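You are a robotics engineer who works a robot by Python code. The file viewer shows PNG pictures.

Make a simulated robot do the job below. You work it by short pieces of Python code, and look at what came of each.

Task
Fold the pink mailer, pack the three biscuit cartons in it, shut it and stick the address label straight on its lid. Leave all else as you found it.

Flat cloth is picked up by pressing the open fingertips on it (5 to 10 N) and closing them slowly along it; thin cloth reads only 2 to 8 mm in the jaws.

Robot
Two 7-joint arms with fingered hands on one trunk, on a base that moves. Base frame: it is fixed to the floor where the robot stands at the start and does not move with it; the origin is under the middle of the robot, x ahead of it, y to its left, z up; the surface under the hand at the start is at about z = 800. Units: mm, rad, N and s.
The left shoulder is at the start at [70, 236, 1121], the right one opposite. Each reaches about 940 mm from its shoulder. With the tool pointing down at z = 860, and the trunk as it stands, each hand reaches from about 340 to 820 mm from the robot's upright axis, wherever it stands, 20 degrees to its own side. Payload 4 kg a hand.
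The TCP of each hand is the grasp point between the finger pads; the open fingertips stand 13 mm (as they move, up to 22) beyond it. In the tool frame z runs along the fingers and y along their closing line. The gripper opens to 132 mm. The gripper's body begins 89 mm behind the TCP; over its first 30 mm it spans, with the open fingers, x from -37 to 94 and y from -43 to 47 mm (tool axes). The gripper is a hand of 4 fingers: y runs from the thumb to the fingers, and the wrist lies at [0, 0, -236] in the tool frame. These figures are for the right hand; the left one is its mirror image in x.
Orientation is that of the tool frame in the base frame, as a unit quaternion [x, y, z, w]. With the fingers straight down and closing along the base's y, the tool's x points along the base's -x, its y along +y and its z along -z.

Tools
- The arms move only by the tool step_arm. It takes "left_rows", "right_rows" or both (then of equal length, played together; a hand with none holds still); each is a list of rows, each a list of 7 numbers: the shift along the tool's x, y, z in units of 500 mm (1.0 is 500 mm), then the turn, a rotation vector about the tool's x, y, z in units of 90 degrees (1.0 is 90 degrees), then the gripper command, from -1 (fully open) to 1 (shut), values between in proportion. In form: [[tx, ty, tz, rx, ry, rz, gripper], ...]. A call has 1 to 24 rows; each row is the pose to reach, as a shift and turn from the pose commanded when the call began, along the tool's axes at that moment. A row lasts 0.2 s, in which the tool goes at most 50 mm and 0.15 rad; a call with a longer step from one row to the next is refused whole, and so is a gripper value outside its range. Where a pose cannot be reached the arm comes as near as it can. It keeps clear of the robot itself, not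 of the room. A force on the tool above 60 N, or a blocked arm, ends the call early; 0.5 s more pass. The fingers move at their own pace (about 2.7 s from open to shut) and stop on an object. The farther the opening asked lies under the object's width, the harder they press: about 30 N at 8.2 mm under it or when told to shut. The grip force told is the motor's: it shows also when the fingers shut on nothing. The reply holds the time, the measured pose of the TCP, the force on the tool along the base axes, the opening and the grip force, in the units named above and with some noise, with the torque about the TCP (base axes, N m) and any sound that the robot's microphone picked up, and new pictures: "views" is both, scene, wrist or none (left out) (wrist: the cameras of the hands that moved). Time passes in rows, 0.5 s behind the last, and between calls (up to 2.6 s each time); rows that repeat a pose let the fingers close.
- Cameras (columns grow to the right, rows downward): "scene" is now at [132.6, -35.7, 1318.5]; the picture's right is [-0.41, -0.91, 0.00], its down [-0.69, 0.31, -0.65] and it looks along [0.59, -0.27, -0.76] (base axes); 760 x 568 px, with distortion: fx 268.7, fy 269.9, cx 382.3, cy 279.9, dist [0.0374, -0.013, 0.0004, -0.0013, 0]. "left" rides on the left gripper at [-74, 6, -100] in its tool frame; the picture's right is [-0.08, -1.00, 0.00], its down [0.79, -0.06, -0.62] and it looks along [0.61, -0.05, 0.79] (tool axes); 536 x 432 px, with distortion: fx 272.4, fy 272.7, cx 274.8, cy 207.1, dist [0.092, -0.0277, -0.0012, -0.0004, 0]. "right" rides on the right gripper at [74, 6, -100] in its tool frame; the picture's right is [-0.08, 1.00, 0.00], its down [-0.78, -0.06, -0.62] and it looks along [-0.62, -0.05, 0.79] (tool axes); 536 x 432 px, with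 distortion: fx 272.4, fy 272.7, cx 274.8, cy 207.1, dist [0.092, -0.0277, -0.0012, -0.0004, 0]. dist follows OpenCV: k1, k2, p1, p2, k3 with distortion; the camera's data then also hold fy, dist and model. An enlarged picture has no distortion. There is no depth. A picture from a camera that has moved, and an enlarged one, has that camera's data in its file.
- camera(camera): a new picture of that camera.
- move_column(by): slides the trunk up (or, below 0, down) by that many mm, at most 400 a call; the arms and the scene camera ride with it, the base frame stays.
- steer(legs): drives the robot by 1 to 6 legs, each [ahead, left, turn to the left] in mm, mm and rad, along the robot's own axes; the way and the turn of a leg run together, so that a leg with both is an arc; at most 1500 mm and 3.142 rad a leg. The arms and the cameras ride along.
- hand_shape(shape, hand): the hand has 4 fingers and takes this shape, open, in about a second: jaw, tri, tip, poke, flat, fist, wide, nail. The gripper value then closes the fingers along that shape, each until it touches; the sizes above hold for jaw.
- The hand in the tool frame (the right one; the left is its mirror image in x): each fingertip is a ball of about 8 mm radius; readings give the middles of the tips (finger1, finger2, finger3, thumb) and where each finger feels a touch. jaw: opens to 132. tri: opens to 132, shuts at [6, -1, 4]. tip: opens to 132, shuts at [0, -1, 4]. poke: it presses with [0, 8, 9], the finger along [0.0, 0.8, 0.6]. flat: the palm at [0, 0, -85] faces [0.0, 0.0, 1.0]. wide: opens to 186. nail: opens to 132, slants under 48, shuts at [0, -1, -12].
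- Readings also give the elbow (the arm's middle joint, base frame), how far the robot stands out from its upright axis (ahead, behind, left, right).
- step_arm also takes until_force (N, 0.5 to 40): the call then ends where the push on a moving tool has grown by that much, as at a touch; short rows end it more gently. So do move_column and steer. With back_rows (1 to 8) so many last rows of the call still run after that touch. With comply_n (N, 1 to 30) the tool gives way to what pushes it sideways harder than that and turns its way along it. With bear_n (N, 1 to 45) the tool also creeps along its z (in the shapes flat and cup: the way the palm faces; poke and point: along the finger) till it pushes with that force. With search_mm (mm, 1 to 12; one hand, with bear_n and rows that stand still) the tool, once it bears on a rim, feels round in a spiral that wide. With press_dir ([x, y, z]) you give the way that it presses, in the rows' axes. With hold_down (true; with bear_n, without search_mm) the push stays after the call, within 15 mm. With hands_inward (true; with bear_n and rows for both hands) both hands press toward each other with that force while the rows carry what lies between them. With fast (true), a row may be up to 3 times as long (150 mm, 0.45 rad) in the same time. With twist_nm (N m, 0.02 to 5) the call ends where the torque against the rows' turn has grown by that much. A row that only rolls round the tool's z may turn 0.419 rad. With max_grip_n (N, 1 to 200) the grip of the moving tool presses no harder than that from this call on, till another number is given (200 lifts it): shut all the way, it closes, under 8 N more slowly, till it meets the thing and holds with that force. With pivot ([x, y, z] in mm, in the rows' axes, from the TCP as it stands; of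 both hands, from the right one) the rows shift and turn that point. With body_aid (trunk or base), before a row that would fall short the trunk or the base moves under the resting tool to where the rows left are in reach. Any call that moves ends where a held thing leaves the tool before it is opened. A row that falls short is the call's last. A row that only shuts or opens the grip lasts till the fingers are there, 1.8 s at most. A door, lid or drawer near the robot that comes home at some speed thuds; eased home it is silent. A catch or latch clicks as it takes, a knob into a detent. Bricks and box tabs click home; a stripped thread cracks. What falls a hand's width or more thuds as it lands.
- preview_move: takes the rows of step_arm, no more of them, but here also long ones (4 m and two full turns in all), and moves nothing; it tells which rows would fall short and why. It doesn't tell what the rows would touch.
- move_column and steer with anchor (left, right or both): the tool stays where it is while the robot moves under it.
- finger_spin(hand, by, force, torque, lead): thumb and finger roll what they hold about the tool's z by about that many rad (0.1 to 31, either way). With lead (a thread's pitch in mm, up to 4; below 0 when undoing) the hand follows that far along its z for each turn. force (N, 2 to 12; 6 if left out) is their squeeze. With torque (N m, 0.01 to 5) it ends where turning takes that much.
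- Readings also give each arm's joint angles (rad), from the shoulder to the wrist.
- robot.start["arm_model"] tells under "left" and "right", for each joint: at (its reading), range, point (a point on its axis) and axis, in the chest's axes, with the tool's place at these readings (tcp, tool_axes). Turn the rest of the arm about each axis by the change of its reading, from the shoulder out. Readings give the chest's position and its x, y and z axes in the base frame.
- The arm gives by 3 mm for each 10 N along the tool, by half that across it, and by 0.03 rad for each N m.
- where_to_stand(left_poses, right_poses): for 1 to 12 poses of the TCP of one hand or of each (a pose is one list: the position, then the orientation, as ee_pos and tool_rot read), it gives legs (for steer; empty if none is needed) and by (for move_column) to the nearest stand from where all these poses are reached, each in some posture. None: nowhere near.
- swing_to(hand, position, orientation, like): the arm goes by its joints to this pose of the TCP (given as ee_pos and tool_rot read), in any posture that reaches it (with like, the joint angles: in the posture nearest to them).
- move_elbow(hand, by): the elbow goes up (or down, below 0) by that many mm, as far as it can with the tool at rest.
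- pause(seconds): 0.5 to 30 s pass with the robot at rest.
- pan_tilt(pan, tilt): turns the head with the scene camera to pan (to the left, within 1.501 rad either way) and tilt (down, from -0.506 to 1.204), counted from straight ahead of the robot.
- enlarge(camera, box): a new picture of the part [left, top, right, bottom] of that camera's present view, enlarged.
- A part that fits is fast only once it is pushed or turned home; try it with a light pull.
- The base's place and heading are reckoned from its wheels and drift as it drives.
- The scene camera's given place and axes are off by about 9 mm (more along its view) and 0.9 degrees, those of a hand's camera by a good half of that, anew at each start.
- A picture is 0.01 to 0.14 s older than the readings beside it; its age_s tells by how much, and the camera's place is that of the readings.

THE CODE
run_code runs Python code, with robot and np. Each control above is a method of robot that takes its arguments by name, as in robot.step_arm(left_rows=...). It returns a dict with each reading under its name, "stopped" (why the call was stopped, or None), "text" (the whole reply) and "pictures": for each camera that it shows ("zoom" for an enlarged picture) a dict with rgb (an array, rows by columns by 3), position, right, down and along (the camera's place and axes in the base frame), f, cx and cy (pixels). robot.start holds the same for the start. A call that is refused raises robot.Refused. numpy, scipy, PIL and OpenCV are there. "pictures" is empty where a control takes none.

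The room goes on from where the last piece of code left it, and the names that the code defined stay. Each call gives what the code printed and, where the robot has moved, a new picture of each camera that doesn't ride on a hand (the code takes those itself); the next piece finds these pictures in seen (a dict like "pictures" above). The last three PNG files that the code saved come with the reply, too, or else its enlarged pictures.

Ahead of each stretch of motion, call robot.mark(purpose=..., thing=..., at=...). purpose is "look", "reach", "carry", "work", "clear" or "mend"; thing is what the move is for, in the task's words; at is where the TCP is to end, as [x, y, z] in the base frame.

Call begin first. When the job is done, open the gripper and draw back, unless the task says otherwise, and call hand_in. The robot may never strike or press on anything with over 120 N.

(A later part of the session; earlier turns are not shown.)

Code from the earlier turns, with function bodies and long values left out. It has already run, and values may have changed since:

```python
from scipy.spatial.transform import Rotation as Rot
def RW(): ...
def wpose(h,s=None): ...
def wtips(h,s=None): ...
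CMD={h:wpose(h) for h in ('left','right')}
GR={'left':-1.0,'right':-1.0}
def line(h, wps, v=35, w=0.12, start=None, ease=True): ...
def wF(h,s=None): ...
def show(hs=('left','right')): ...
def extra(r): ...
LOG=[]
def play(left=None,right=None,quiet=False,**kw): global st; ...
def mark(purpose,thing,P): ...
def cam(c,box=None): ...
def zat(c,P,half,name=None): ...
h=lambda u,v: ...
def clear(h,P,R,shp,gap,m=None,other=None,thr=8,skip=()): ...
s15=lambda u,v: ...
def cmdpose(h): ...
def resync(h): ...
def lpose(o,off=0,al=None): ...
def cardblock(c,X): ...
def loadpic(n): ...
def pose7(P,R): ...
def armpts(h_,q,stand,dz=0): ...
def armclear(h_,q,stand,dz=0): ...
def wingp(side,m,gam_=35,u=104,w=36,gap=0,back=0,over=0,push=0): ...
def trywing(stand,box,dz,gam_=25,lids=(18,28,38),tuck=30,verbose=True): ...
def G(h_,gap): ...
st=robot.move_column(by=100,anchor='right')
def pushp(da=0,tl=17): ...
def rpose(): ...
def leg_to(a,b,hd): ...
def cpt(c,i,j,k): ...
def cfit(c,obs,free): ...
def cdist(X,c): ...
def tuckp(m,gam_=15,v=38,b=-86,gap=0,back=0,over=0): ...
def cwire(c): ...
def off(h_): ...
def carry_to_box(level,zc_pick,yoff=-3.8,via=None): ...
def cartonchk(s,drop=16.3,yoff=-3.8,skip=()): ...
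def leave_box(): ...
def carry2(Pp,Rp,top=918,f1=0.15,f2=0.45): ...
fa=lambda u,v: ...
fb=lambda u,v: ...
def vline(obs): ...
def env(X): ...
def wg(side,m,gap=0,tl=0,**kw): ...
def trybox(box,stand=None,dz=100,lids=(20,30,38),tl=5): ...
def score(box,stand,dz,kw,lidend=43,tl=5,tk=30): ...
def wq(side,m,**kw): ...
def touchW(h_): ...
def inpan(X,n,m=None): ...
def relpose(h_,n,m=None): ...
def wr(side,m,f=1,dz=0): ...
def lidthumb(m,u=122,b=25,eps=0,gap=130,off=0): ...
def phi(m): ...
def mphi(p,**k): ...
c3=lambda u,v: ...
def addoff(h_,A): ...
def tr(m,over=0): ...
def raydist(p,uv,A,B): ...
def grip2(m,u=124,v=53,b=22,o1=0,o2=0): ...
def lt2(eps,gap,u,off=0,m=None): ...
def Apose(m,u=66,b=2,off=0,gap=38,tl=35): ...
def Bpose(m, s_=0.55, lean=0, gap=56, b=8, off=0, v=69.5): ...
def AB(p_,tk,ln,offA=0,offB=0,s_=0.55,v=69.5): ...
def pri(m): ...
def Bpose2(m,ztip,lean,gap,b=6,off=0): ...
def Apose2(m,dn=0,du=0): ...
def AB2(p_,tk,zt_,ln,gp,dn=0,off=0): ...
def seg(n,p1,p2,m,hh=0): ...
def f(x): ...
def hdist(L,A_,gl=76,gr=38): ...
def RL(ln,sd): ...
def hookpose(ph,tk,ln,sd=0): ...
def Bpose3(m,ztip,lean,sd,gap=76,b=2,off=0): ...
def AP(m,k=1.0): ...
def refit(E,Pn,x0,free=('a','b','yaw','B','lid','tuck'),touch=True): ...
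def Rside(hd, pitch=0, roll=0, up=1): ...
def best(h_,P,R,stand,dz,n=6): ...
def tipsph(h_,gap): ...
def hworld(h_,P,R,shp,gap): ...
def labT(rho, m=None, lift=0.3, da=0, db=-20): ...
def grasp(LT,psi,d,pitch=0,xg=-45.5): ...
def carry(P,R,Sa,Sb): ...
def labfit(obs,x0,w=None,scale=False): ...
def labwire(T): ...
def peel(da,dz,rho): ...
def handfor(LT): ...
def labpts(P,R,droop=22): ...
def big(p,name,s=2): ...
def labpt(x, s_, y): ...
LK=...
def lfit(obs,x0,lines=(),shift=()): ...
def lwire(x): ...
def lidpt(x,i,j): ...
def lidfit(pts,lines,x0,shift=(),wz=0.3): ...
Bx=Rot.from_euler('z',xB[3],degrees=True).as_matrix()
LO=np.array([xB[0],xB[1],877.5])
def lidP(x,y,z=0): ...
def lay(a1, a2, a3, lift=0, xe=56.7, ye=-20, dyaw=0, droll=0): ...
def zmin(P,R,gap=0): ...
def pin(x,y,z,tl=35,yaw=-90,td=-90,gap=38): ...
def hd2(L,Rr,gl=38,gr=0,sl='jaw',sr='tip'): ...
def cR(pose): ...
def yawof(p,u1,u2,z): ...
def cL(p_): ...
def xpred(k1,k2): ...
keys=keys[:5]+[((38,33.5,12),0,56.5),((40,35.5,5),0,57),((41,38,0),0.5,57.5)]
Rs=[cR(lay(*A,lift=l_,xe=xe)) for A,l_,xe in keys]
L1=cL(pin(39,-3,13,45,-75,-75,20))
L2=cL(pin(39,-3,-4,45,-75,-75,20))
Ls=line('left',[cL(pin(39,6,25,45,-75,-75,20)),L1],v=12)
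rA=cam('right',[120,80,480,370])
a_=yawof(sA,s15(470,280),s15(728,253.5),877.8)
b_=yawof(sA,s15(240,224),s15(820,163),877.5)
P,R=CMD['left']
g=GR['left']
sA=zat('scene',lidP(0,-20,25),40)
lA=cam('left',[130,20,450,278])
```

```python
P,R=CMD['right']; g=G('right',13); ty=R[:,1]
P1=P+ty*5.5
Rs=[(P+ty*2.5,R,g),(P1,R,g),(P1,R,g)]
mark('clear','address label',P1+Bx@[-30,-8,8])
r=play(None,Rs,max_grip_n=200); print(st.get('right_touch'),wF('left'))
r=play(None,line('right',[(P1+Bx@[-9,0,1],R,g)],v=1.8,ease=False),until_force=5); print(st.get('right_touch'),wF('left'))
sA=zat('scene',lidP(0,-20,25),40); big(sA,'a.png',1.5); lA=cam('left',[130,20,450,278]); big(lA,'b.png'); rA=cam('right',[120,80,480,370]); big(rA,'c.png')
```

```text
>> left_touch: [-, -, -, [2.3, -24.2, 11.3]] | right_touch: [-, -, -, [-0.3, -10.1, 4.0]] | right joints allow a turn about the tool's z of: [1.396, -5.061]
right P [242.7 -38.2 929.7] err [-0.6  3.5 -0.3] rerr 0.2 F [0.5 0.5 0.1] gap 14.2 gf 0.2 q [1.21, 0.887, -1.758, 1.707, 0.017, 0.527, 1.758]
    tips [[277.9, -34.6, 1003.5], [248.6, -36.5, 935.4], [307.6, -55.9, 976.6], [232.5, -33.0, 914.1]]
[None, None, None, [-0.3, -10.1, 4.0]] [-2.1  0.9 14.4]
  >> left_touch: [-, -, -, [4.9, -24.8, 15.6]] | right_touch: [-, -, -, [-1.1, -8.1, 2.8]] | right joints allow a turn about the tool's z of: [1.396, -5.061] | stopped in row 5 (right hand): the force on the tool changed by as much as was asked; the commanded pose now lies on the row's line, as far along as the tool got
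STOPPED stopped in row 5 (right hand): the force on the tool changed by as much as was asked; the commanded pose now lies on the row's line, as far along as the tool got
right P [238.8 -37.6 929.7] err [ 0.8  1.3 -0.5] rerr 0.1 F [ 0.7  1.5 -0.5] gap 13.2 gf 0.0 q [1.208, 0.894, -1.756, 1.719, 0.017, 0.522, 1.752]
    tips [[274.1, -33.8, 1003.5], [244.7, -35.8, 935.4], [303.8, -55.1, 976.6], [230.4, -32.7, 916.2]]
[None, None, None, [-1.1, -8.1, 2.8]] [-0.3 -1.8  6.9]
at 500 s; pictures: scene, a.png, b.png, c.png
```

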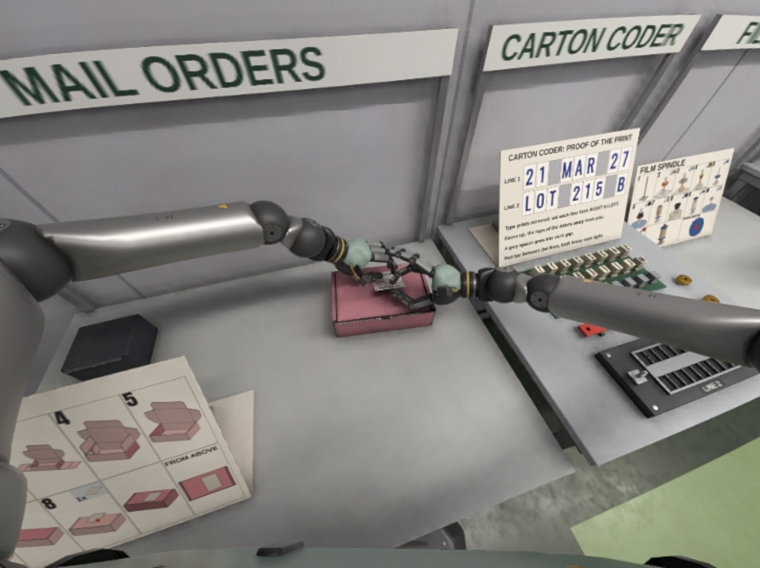

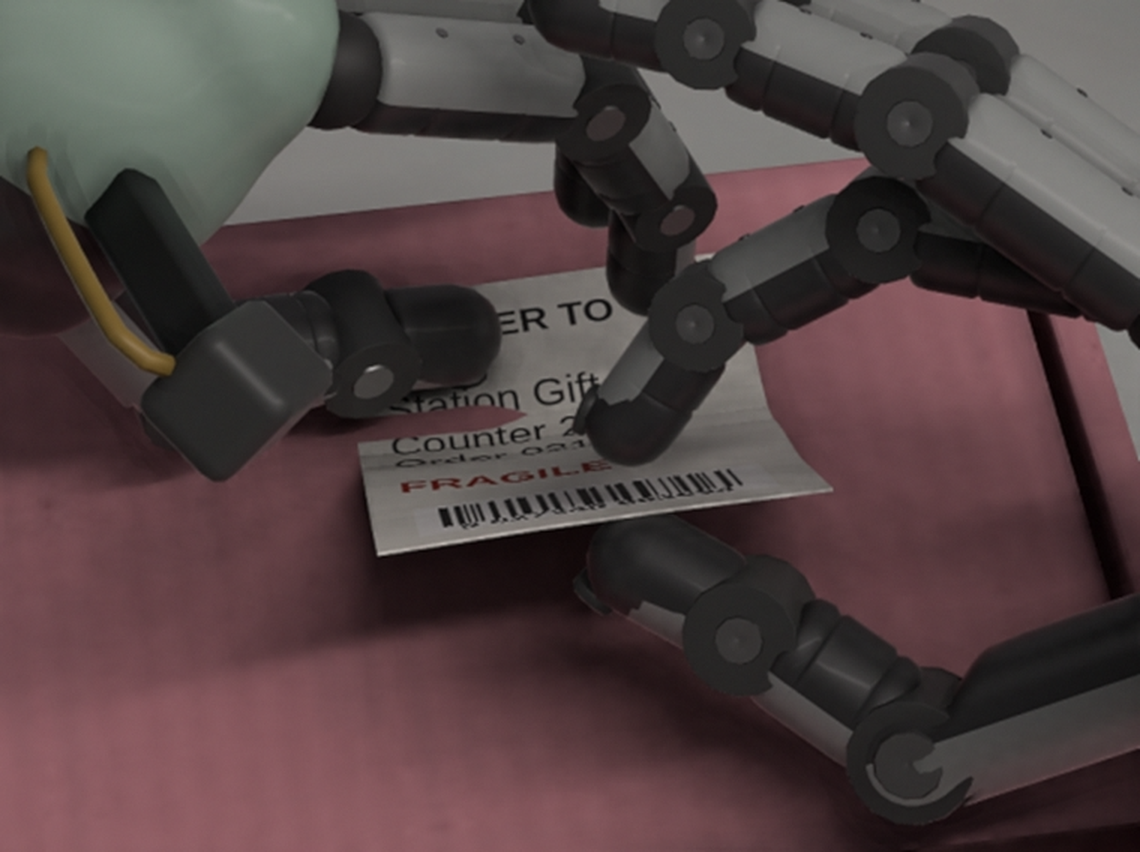

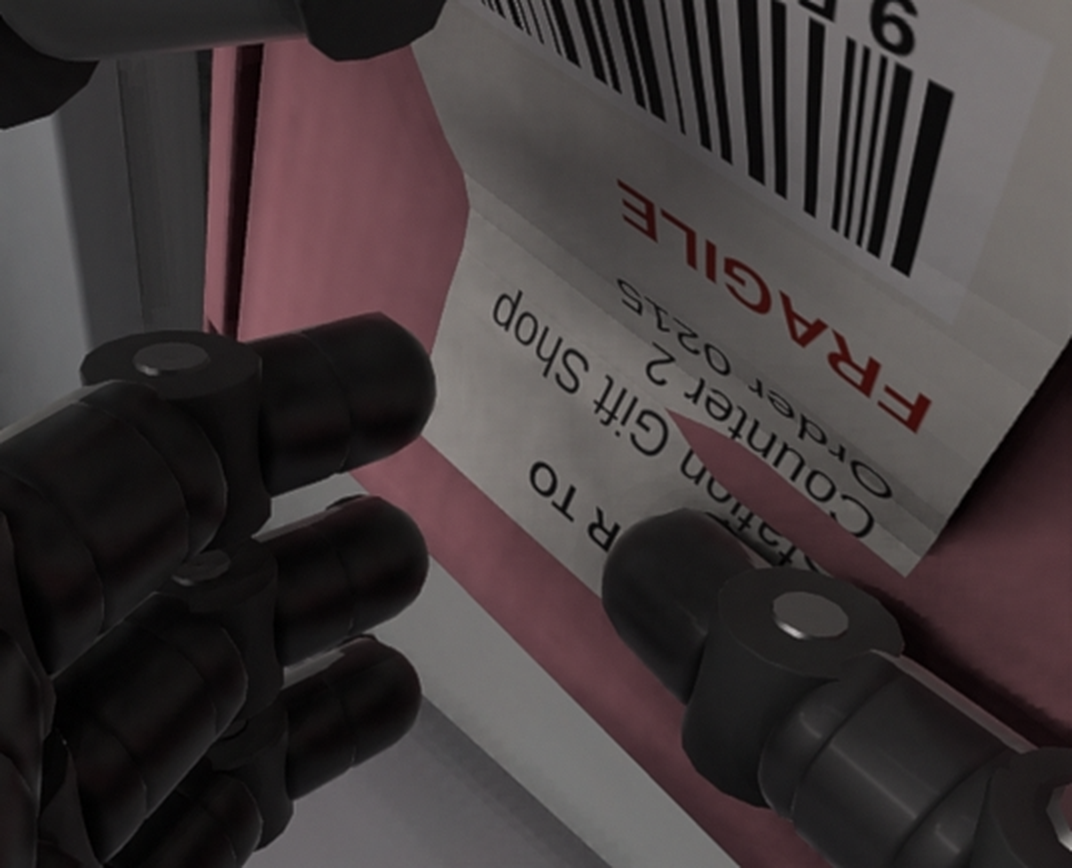

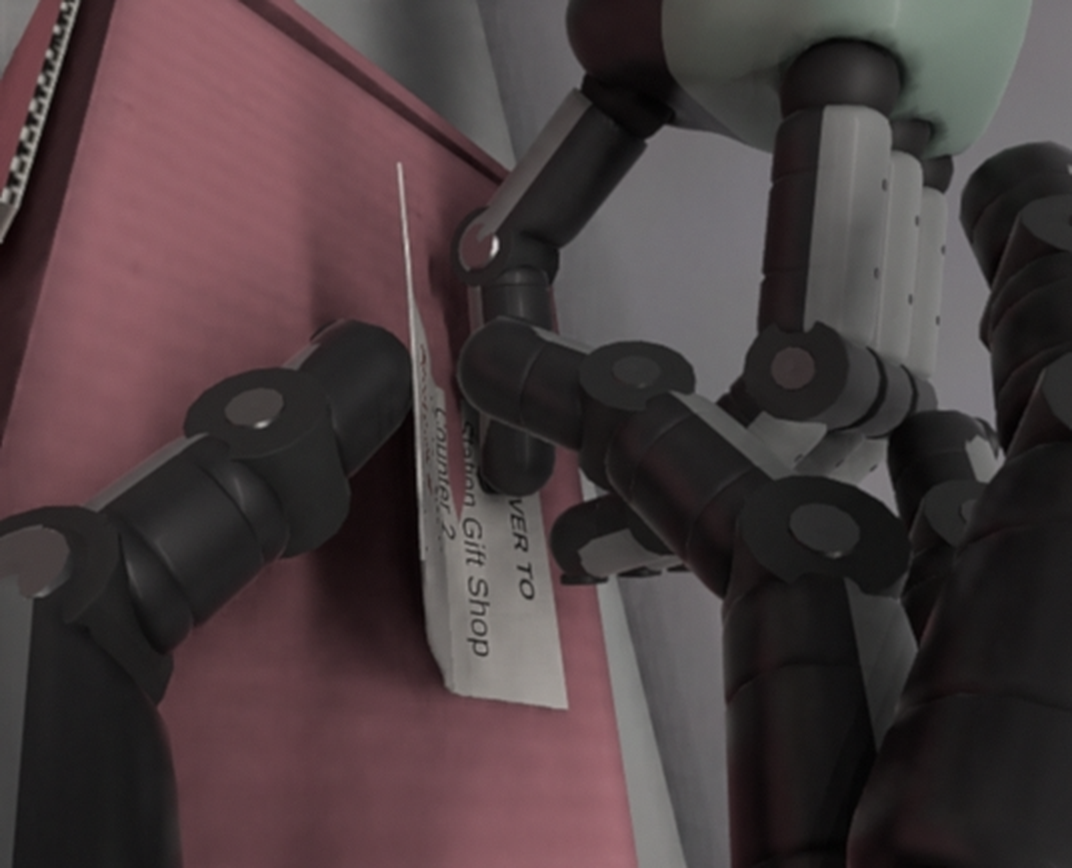

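```python
print('left cmd err',wpose('left')[0]-CMD['left'][0]); print(LOG[-1]['text'])
Pw,Rw=wpose('right'); tcW=touchW('right')[0]; tct=np.array(st['right_touch'][3]); print('contact',((tcW-LO)@Bx).round(1),zmin(Pw,Rw,13))
a_=yawof(sA,s15(470,283),s15(700,256.5),877.8); b_=yawof(sA,s15(240,224),s15(850,160),877.5); print('scene',a_,b_)
print('left',yawof(lA,h(424,437),h(603,595),877.8),yawof(lA,h(430,553),h(768,866),877.5))
oS=[(sA,s15(378,554),'NL',1),(sA,s15(833,490),'NR',1),(sA,s15(797,455),'KR',.3),(sA,s15(772,418),'JR',.3)]
oL=[(lA,h(468,200),'JR',.5),(lA,h(915,568),'JL',.3)]
x2=lfit(oS+oL,xpred(-5,-35),lines=[(sA,s15(470,283),'FL','FR'),(sA,s15(700,256.5),'FL','FR'),(lA,h(424,437),'FL','FR'),(lA,h(603,595),'FL','FR'),(lA,h(412,50),'KR','JR'),(lA,h(1070,342),'KL','JL'),(lA,h(432,355),'FR','JR')],shift=(lA,))
for k in LK: print(k,((labpt(x2,*LK[k])-LO)@Bx).round(1))
def peelpose(x,z,dr,ds=0,dt=0):
    R=Bx@Rot.from_euler('yxz',[dr,ds,dt],degrees=True).as_matrix()@Bx.T@Rw; c=((tcW-LO)@Bx); return lidP(x,c[1],z)-R@tct,R,GR['right']
Lnow=wpose('left')
for dr in (5,10,15,20,25,30):
  for x,z in ((-37,40),(-40,34),(-44,28),(-47,22)):
    p_=peelpose(x,z,dr); print(dr,(x,z),zmin(p_[0],p_[1],13)[2],clear('right',p_[0],p_[1],'tip',13,thr=6),hd2(Lnow,p_,20,13),end=' || ')
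  print()
```

```text
left cmd err [ 0.9 -2.3 11.7]
clock: 499.6
left_ee_pos: [669.0, -549.2, 906.1]
left_tool_rot: [0.916, -0.112, -0.044, 0.382]
left_contact_force: [-0.9, -1.6, 6.9]
left_moment: [-0.04, -0.05, 0.0]
left_finger_gap: 20.2
left_finger_force: 0.0
left_shape: wide
left_fingertips: [[-23.4, 17.6, 4.1], [-0.5, 17.8, 5.4], [23.0, 17.5, 5.3], [0.2, -22.6, 4.8]]
left_touch: [-, -, -, [4.9, -24.8, 15.6]]
left_joint angles: [1.513, 0.66, -1.789, 1.681, -0.541, 0.045, 1.415]
left_elbow: [718.0, -57.0, 1200.9]
right_ee_pos: [599.0, -524.4, 929.7]
right_tool_rot: [0.518, 0.576, 0.631, 0.049]
right_contact_force: [1.2, 1.1, -0.5]
right_moment: [-0.02, 0.0, -0.02]
right_finger_gap: 13.2
right_finger_force: 0.0
right_shape: tip
right_fingertips: [[22.3, 78.7, 3.5], [0.3, 7.9, 2.9], [-23.1, 78.7, 2.6], [-0.3, -16.2, 3.5]]
right_touch: [-, -, -, [-1.1, -8.1, 2.8]]
right_joint angles: [1.208, 0.894, -1.756, 1.719, 0.017, 0.522, 1.752]
right_elbow: [108.6, -737.1, 1132.0]
right joints allow a turn about the tool's z of: [1.396, -5.061]
trunk travel left (down, up): [-703.0, 237.0]
robot x, y, heading: [175.5, -169.2, -0.654]
stands out: [666.0, 288.0, 500.0, 563.0]
chest position: [172.6, -174.5, 1223.4]
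chest axes: [[0.7933, -0.6089, -0.0031], [0.6089, 0.7933, 0.0003], [0.0023, -0.0021, 1.0]]
head pan, tilt: [0.002, 0.878]
stopped in row 5 (right hand): the force on the tool changed by as much as was asked; the commanded pose now lies on the row's line, as far along as the tool got
contact [-35.2 -25.7  44.7] [np.float64(29.8), np.float64(21.7), np.float64(9.7)]
scene (np.float64(-7.21), array([58.4, -9.6,  0.3]), array([ 58.8, -54. ,   0.3])) (np.float64(-7.84), array([80. , 32.2,  0. ]), array([ 79.9, -87.6,   0. ]))
left (np.float64(-5.46), array([ 57.2, -57.3,   0.3]), array([ 55.5, -14.5,   0.3])) (np.float64(-4.25), array([ 78.4, -49.3,   0. ]), array([73.6, 29.3,  0. ]))
[232.7 -27.4 925.7  -7.9  43.6  -1.8  -7.1 -38.7  -0.3  -1.3] 
 res [-0.3 -0.3 -0.1  0.3 -0.   0.4 -0.5 -0.3 -0.1  0.5  0.1 -0.7  1.2  0.7 -0.7 -1.   0.   0.5  0.  -0.  -0.2 -0.1]
NL [-39.1  19.   47. ]
NR [-39.2 -56.9  49.4]
FL [56.4 17.4 -0.1]
FR [ 56.3 -58.5   2.3]
KL [-11.8  18.2  20.9]
KR [-11.9 -57.8  23.4]
JL [18.6 17.4 -1.5]
JR [ 18.5 -58.5   0.9]
5 (-37, 40) 8.7 {} (16.1, 'f1', 'f0') || 5 (-40, 34) 2.7 {'F:th1': 2.7, 'lid:th1': 3.7, 'tuck:th1': 3.7} (13.7, 'f1', 'idletip') || 5 (-44, 28) -3.3 {'F:th1': -3.3, 'F:th2': 2.0, 'lid:th0': 5.6, 'lid:th1': -0.5, 'lid:th2': 5.3, 'tuck:th1': -0.5, 'tuck:th2': 5.3} (11.1, 'f1', 'idletip') || 5 (-47, 22) -9.3 {'F:th1': -7.1, 'F:th2': -2.5, 'lid:th0': -0.4, 'lid:th1': -4.8, 'lid:th2': 3.5, 'lid:thtip': 6.0, 'tuck:th0': 4.4, 'tuck:th1': -4.8, 'tuck:th2': 3.5, 'oR:palm': 4.2, 'sR:palm': 4.9} (8.9, 'f1', 'idletip') || 
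10 (-37, 40) 12.5 {} (13.7, 'f1', 'f0') || 10 (-40, 34) 6.5 {} (11.6, 'f1', 'idletip') || 10 (-44, 28) 0.5 {'F:th1': 0.7, 'F:th2': 6.0, 'lid:th1': 3.1, 'tuck:th1': 3.1} (8.0, 'f1', 'idletip') || 10 (-47, 22) -5.5 {'F:th1': -4.0, 'F:th2': 1.3, 'lid:th0': 1.3, 'lid:th1': -1.9, 'tuck:th0': 5.0, 'tuck:th1': -1.9} (4.2, 'f1', 'idletip') || 
15 (-37, 40) 16.4 {} (11.2, 'f1', 'f0') || 15 (-40, 34) 10.4 {} (9.9, 'f1', 'idletip') || 15 (-44, 28) 4.4 {'F:th1': 4.9} (5.5, 'f1', 'idletip') || 15 (-47, 22) -1.6 {'F:th1': -0.5, 'F:th2': 5.2, 'lid:th0': 3.1, 'lid:th1': 1.1, 'tuck:th1': 1.1} (-0.5, 'f1', 'idletip') || 
20 (-37, 40) 20.5 {} (9.1, 'f1', 'f0') || 20 (-40, 34) 14.5 {} (6.8, 'f1', 'idletip') || 20 (-44, 28) 8.5 {} (3.4, 'f1', 'idletip') || 20 (-47, 22) 2.5 {'F:th1': 3.1, 'lid:th0': 5.0, 'lid:th1': 4.1, 'tuck:th1': 4.1} (-1.1, 'f1', 'idletip') || 
25 (-37, 40) 24.5 {} (6.6, 'f1', 'idletip') || 25 (-40, 34) 18.5 {} (1.7, 'f1', 'idletip') || 25 (-44, 28) 12.5 {} (-1.8, 'f1', 'idletip') || 25 (-47, 22) 6.5 {} (-3.1, 'f1', 'idletip') || 
30 (-37, 40) 28.7 {} (4.1, 'f1', 'idletip') || 30 (-40, 34) 22.7 {} (0.2, 'f1', 'idletip') || 30 (-44, 28) 16.7 {} (-4.1, 'f1', 'idletip') || 30 (-47, 22) 10.7 {} (-6.8, 'f1', 'idletip') ||
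at 500 s; pictures: none, as the robot has not moved
```

```python
print(cmdpose('left')[0],CMD['left'][0],wpose('left')[0])
st=robot.pause(seconds=0.5); extra(st); show(); print(st['left_fingertips'],st['right_fingertips'])
sA=zat('scene',lidP(0,-20,25),40); big(sA,'a.png',1.5); lA=cam('left',[130,20,450,278]); big(lA,'b.png')
```

```text
[313.3 -34.3 902.1] [312.1 -33.5 894.4] [313.  -35.8 906.1]
  >> left_mean force: [-0.43, 0.15, 4.54] | left_touch: [-, -, -, [5.2, -22.9, 14.2]] | right_mean force: [-0.1, -0.26, 0.1] | right_touch: [-, -, -, [-0.8, -7.4, 3.5]]
left P [312.9 -34.2 903.2] err [ 0.8 -0.7  8.8] rerr 0.3 F [-0.6  0.1  5. ] gap 21.6 gf 0.1 q [1.511, 0.66, -1.791, 1.679, -0.541, 0.045, 1.412]
    tips [[291.5, -52.2, 912.7], [314.4, -50.5, 912.0], [337.7, -47.4, 911.9], [311.8, -21.6, 887.7]]
right P [238.9 -39.8 929.8] err [ 0.9 -0.9 -0.4] rerr 0.2 F [ 1.4 -0.8  0. ] gap 13.2 gf 0.0 q [1.208, 0.897, -1.756, 1.721, 0.016, 0.522, 1.752]
    tips [[274.2, -36.4, 1003.6], [244.8, -38.1, 935.5], [303.9, -57.6, 976.6], [230.5, -34.8, 916.4]]
[[-23.4, 17.6, 4.1], [-0.5, 17.8, 5.4], [23.0, 17.5, 5.3], [0.3, -19.9, 2.0]] [[22.3, 78.7, 3.5], [0.3, 7.9, 2.9], [-23.1, 78.7, 2.6], [-0.3, -16.2, 3.5]]
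at 501 s; pictures: scene, a.png, b.png
```

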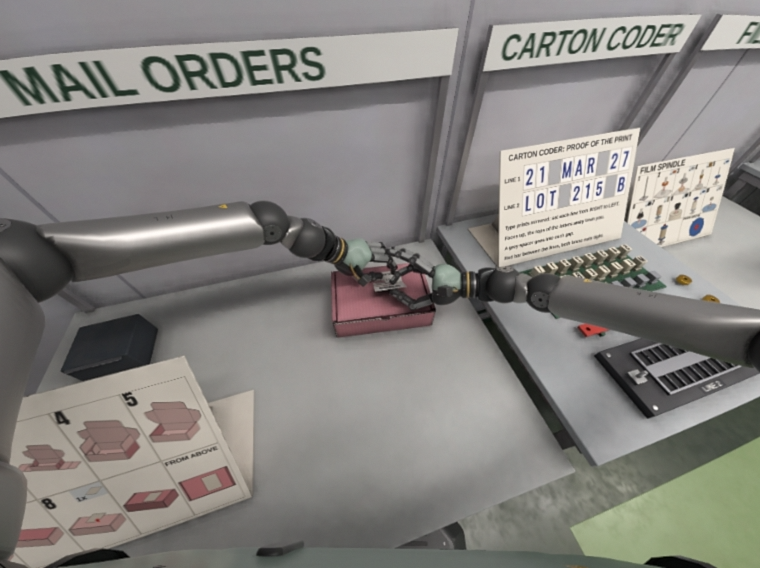

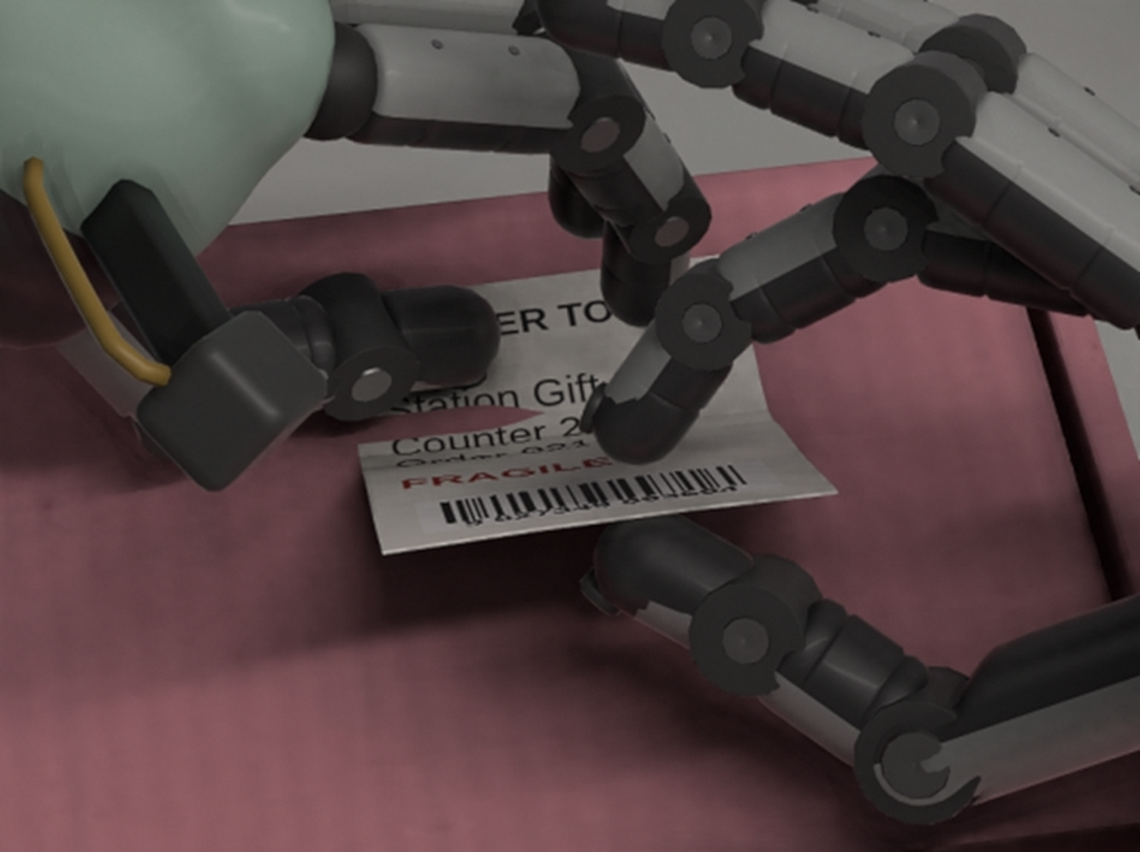

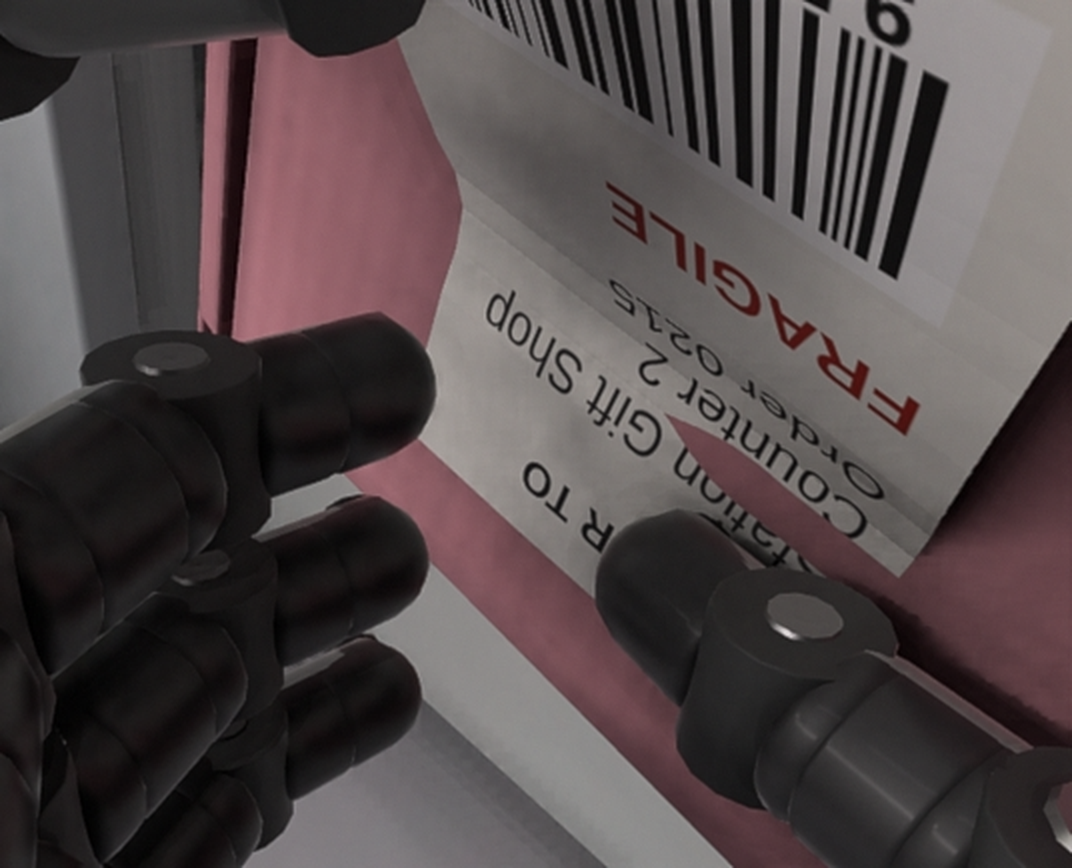

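```python
resync('left'); resync('right'); Pw,Rw=wpose('right'); tct=np.array([-0.9,-7.8,3.2]); tcW=Pw+Rw@tct; c0=(tcW-LO)@Bx; print(c0)
OR=CMD['right'][0]-Pw; print(OR); OR=np.array([0,0,0.3])
path=[(-36.5,43,2.5),(-38,41,5),(-39.5,39,8),(-41,37,11),(-42.5,35,13.5),(-44,33.5,15),(-46,32.5,16)]
Rs=[]
for x,z,dr in path:
    p_=peelpose(x,z,dr); Rs.append((p_[0]+OR,p_[1],p_[2])); print(zmin(p_[0],p_[1],13),hd2(wpose('left'),p_,20,13))
P,R=CMD['left']; Ls=[(P+[0,0,-2.5],R,GR['left'])]*len(Rs)
mark('clear','address label',Rs[-1][0])
r=play(Ls,Rs); print(st.get('right_touch'),st.get('left_touch'))
sA=zat('scene',lidP(0,-20,25),40); big(sA,'a.png',1.5); lA=cam('left'); big(lA,'b.png'); rA=cam('right',[120,80,480,370]); big(rA,'c.png')
```

```text
[-34.7 -27.4  45.1]
[-0.9  0.9  0.4]
[np.float64(28.1), np.float64(20.5), np.float64(9.4)] (17.6, 'f1', 'f0')
[np.float64(26.4), np.float64(19.3), np.float64(9.3)] (17.6, 'f1', 'f0')
[np.float64(24.7), np.float64(18.4), np.float64(9.6)] (17.7, 'f1', 'f0')
[np.float64(23.1), np.float64(17.4), np.float64(9.9)] (16.7, 'f1', 'idletip')
[np.float64(21.4), np.float64(16.3), np.float64(9.9)] (14.2, 'f1', 'idletip')
[np.float64(20.1), np.float64(15.4), np.float64(9.6)] (12.6, 'f1', 'idletip')
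[np.float64(19.2), np.float64(14.8), np.float64(9.4)] (11.2, 'f1', 'idletip')
  >> left_touch: [[-26.4, 50.4, -53.5], [-4.6, 42.8, -16.2], -, [4.6, -22.9, 13.4]] | right_touch: [[18.8, 79.6, 8.2], -, [-24.2, 81.7, 8.7], -] | left joints allow a turn about the tool's z of: [4.712, -1.745] | right joints allow a turn about the tool's z of: [1.222, -5.236]
left P [311.4 -33.7 901.1] err [-1.9  0.7  2.2] rerr 0.1 F [-0.1  1.7  4.1] gap 19.7 gf 0.1 q [1.51, 0.661, -1.792, 1.681, -0.541, 0.042, 1.412]
    tips [[290.3, -52.2, 909.2], [314.4, -49.2, 910.1], [336.1, -46.9, 909.8], [309.5, -23.2, 886.4]]
right P [229.6 -39.6 917.9] err [ 0.1 -1.1  1.6] rerr 0.5 F [-0.1 -1.4  1.6] gap 12.6 gf 0.1 q [1.213, 0.888, -1.726, 1.707, -0.113, 0.548, 1.972]
    tips [[284.9, -40.8, 982.3], [236.8, -38.1, 921.9], [306.2, -60.2, 945.9], [218.0, -34.1, 907.4]]
[[18.8, 79.6, 8.2], None, [-24.2, 81.7, 8.7], None] [[-26.4, 50.4, -53.5], [-4.6, 42.8, -16.2], None, [4.6, -22.9, 13.4]]
at 503 s; pictures: scene, a.png, b.png, c.png
```

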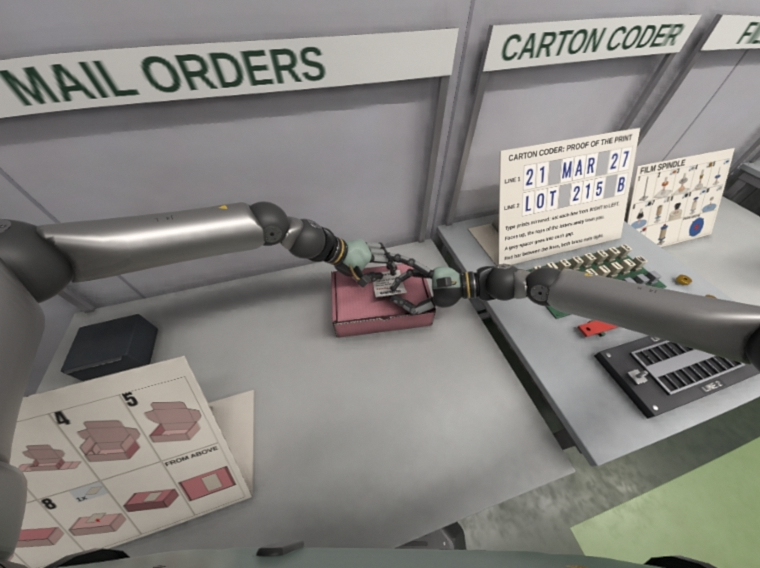

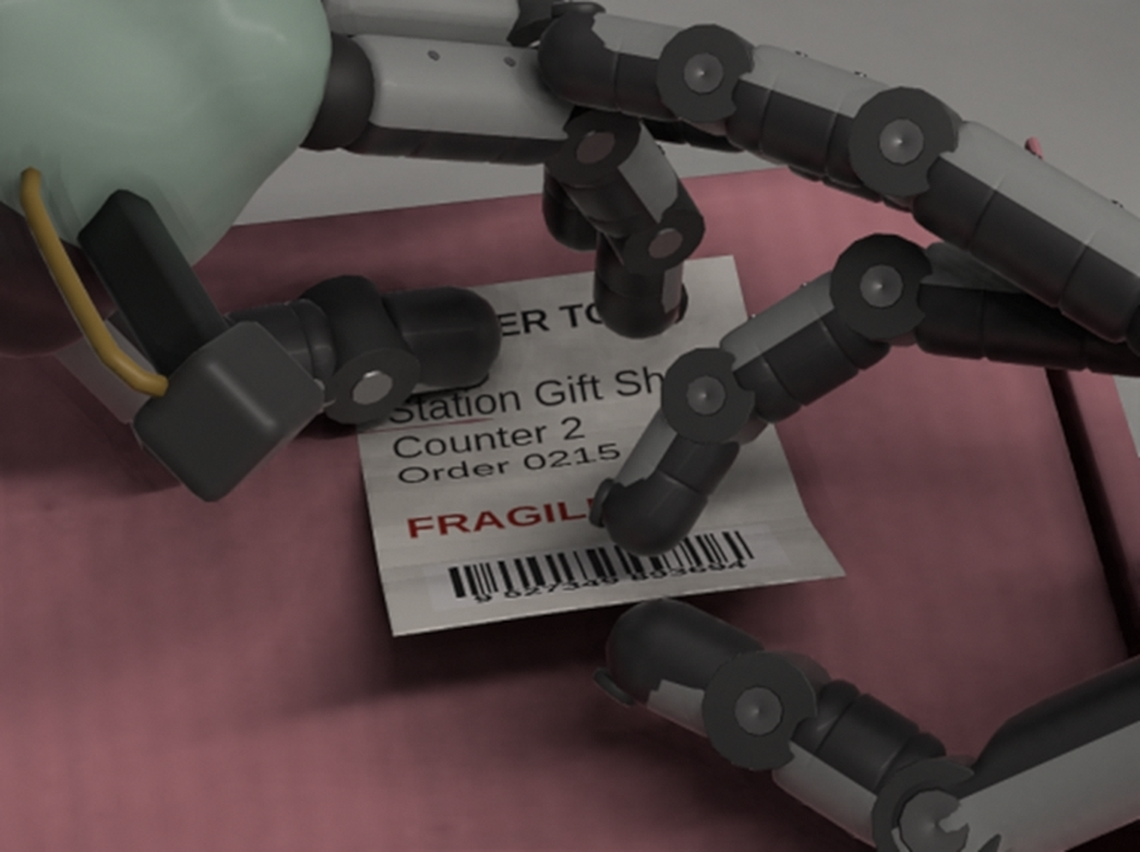

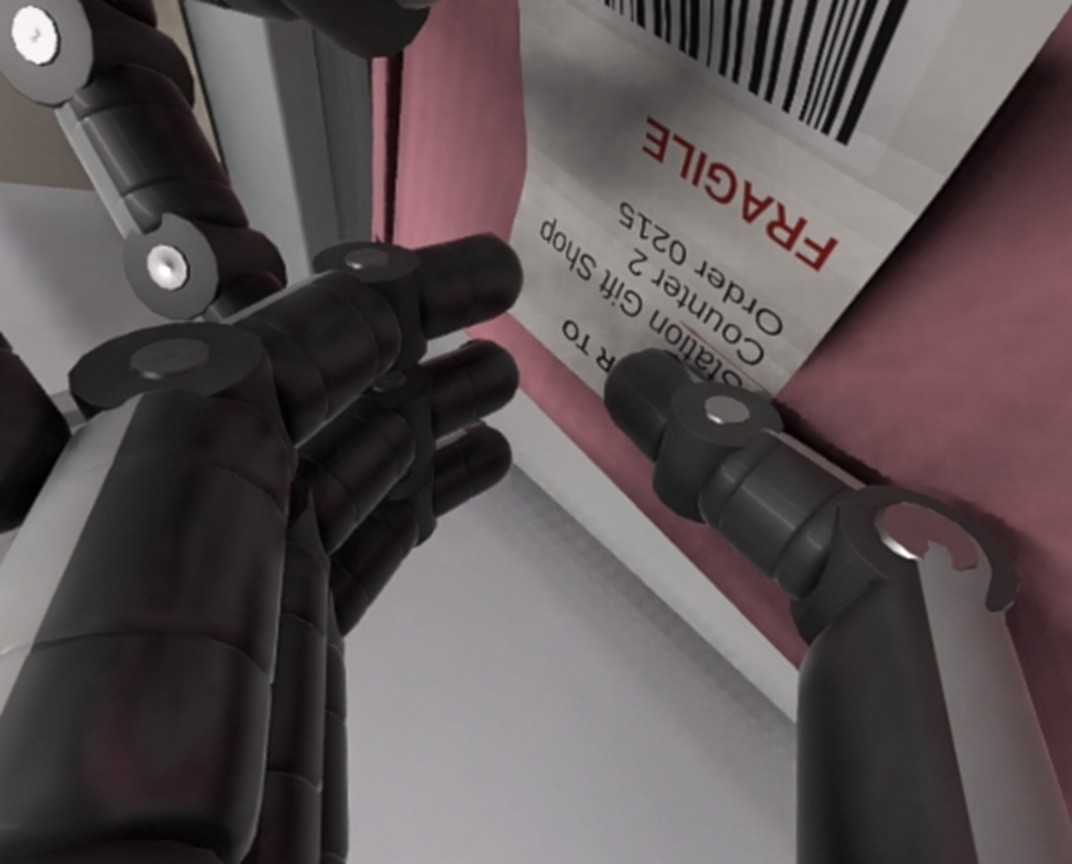

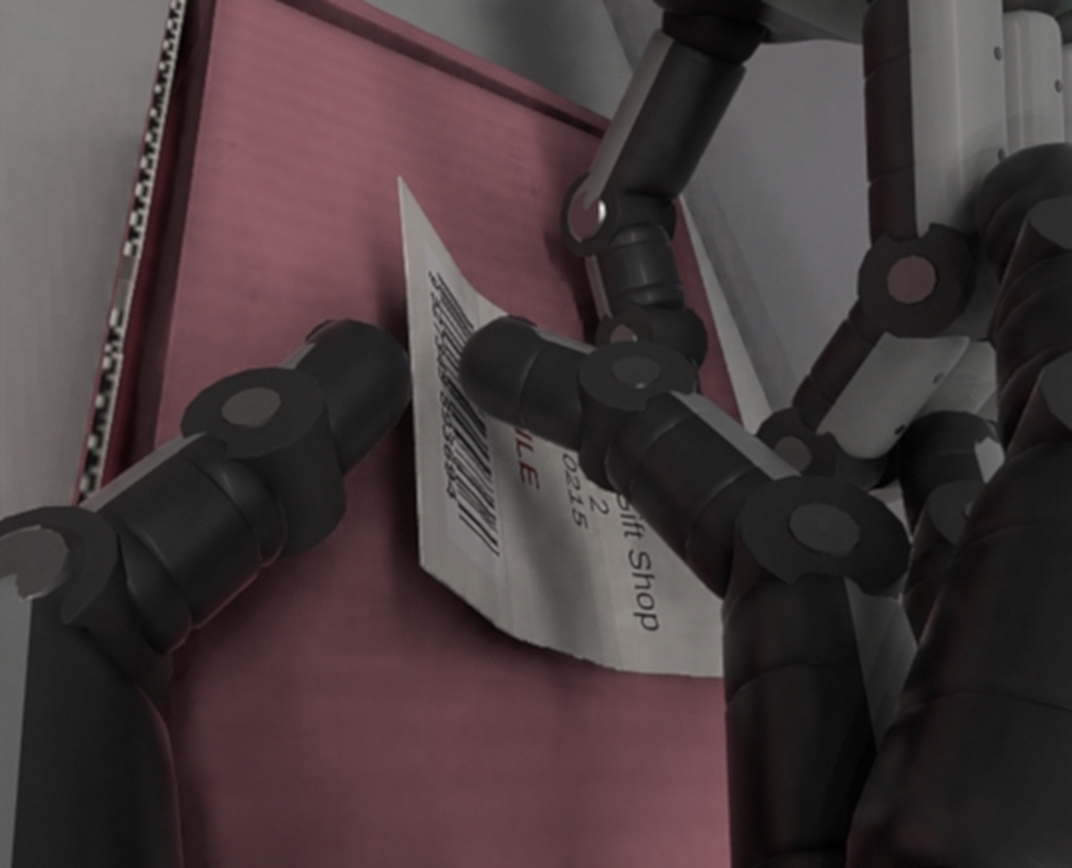

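```python
Rs=[]
for x,z,dr in [(-48.5,32.5,15.5),(-51.5,32.5,15),(-55,33,14.5),(-59,34,14),(-64,36,13),(-69,39,12)]:
    p_=peelpose(x,z,dr); Rs.append((p_[0]+OR,p_[1],p_[2])); print(zmin(p_[0],p_[1],13)[2],end=' ')
r=play(None,Rs); print(st.get('right_touch'),st.get('left_touch'),wF('left'))
sA=zat('scene',lidP(0,-20,5),45); big(sA,'a.png',1.5); lA=cam('left'); big(lA,'b.png'); rA=cam('right',[120,80,480,370]); big(rA,'c.png')
```

```text
9.0 8.6 8.7 9.3 10.5 12.7   >> left_touch: [[-27.7, 46.7, -27.0], -, -, [3.9, -22.8, 12.8]] | right_touch: [-, -, [-26.6, 81.4, 8.6], -] | right joints allow a turn about the tool's z of: [1.222, -5.236]
right P [206.7 -34.6 923.6] err [0.4 0.7 0.4] rerr 0.5 F [-0.2 -3.3  1.9] gap 10.4 gf 0.0 q [1.201, 0.951, -1.73, 1.81, -0.091, 0.492, 1.902]
    tips [[255.7, -33.9, 989.4], [213.7, -33.1, 928.1], [279.5, -54.0, 955.5], [196.7, -30.1, 914.4]]
[None, None, [-26.6, 81.4, 8.6], None] [[-27.7, 46.7, -27.0], None, None, [3.9, -22.8, 12.8]] [-1.3  2.   5.8]
at 505 s; pictures: scene, a.png, b.png, c.png
```

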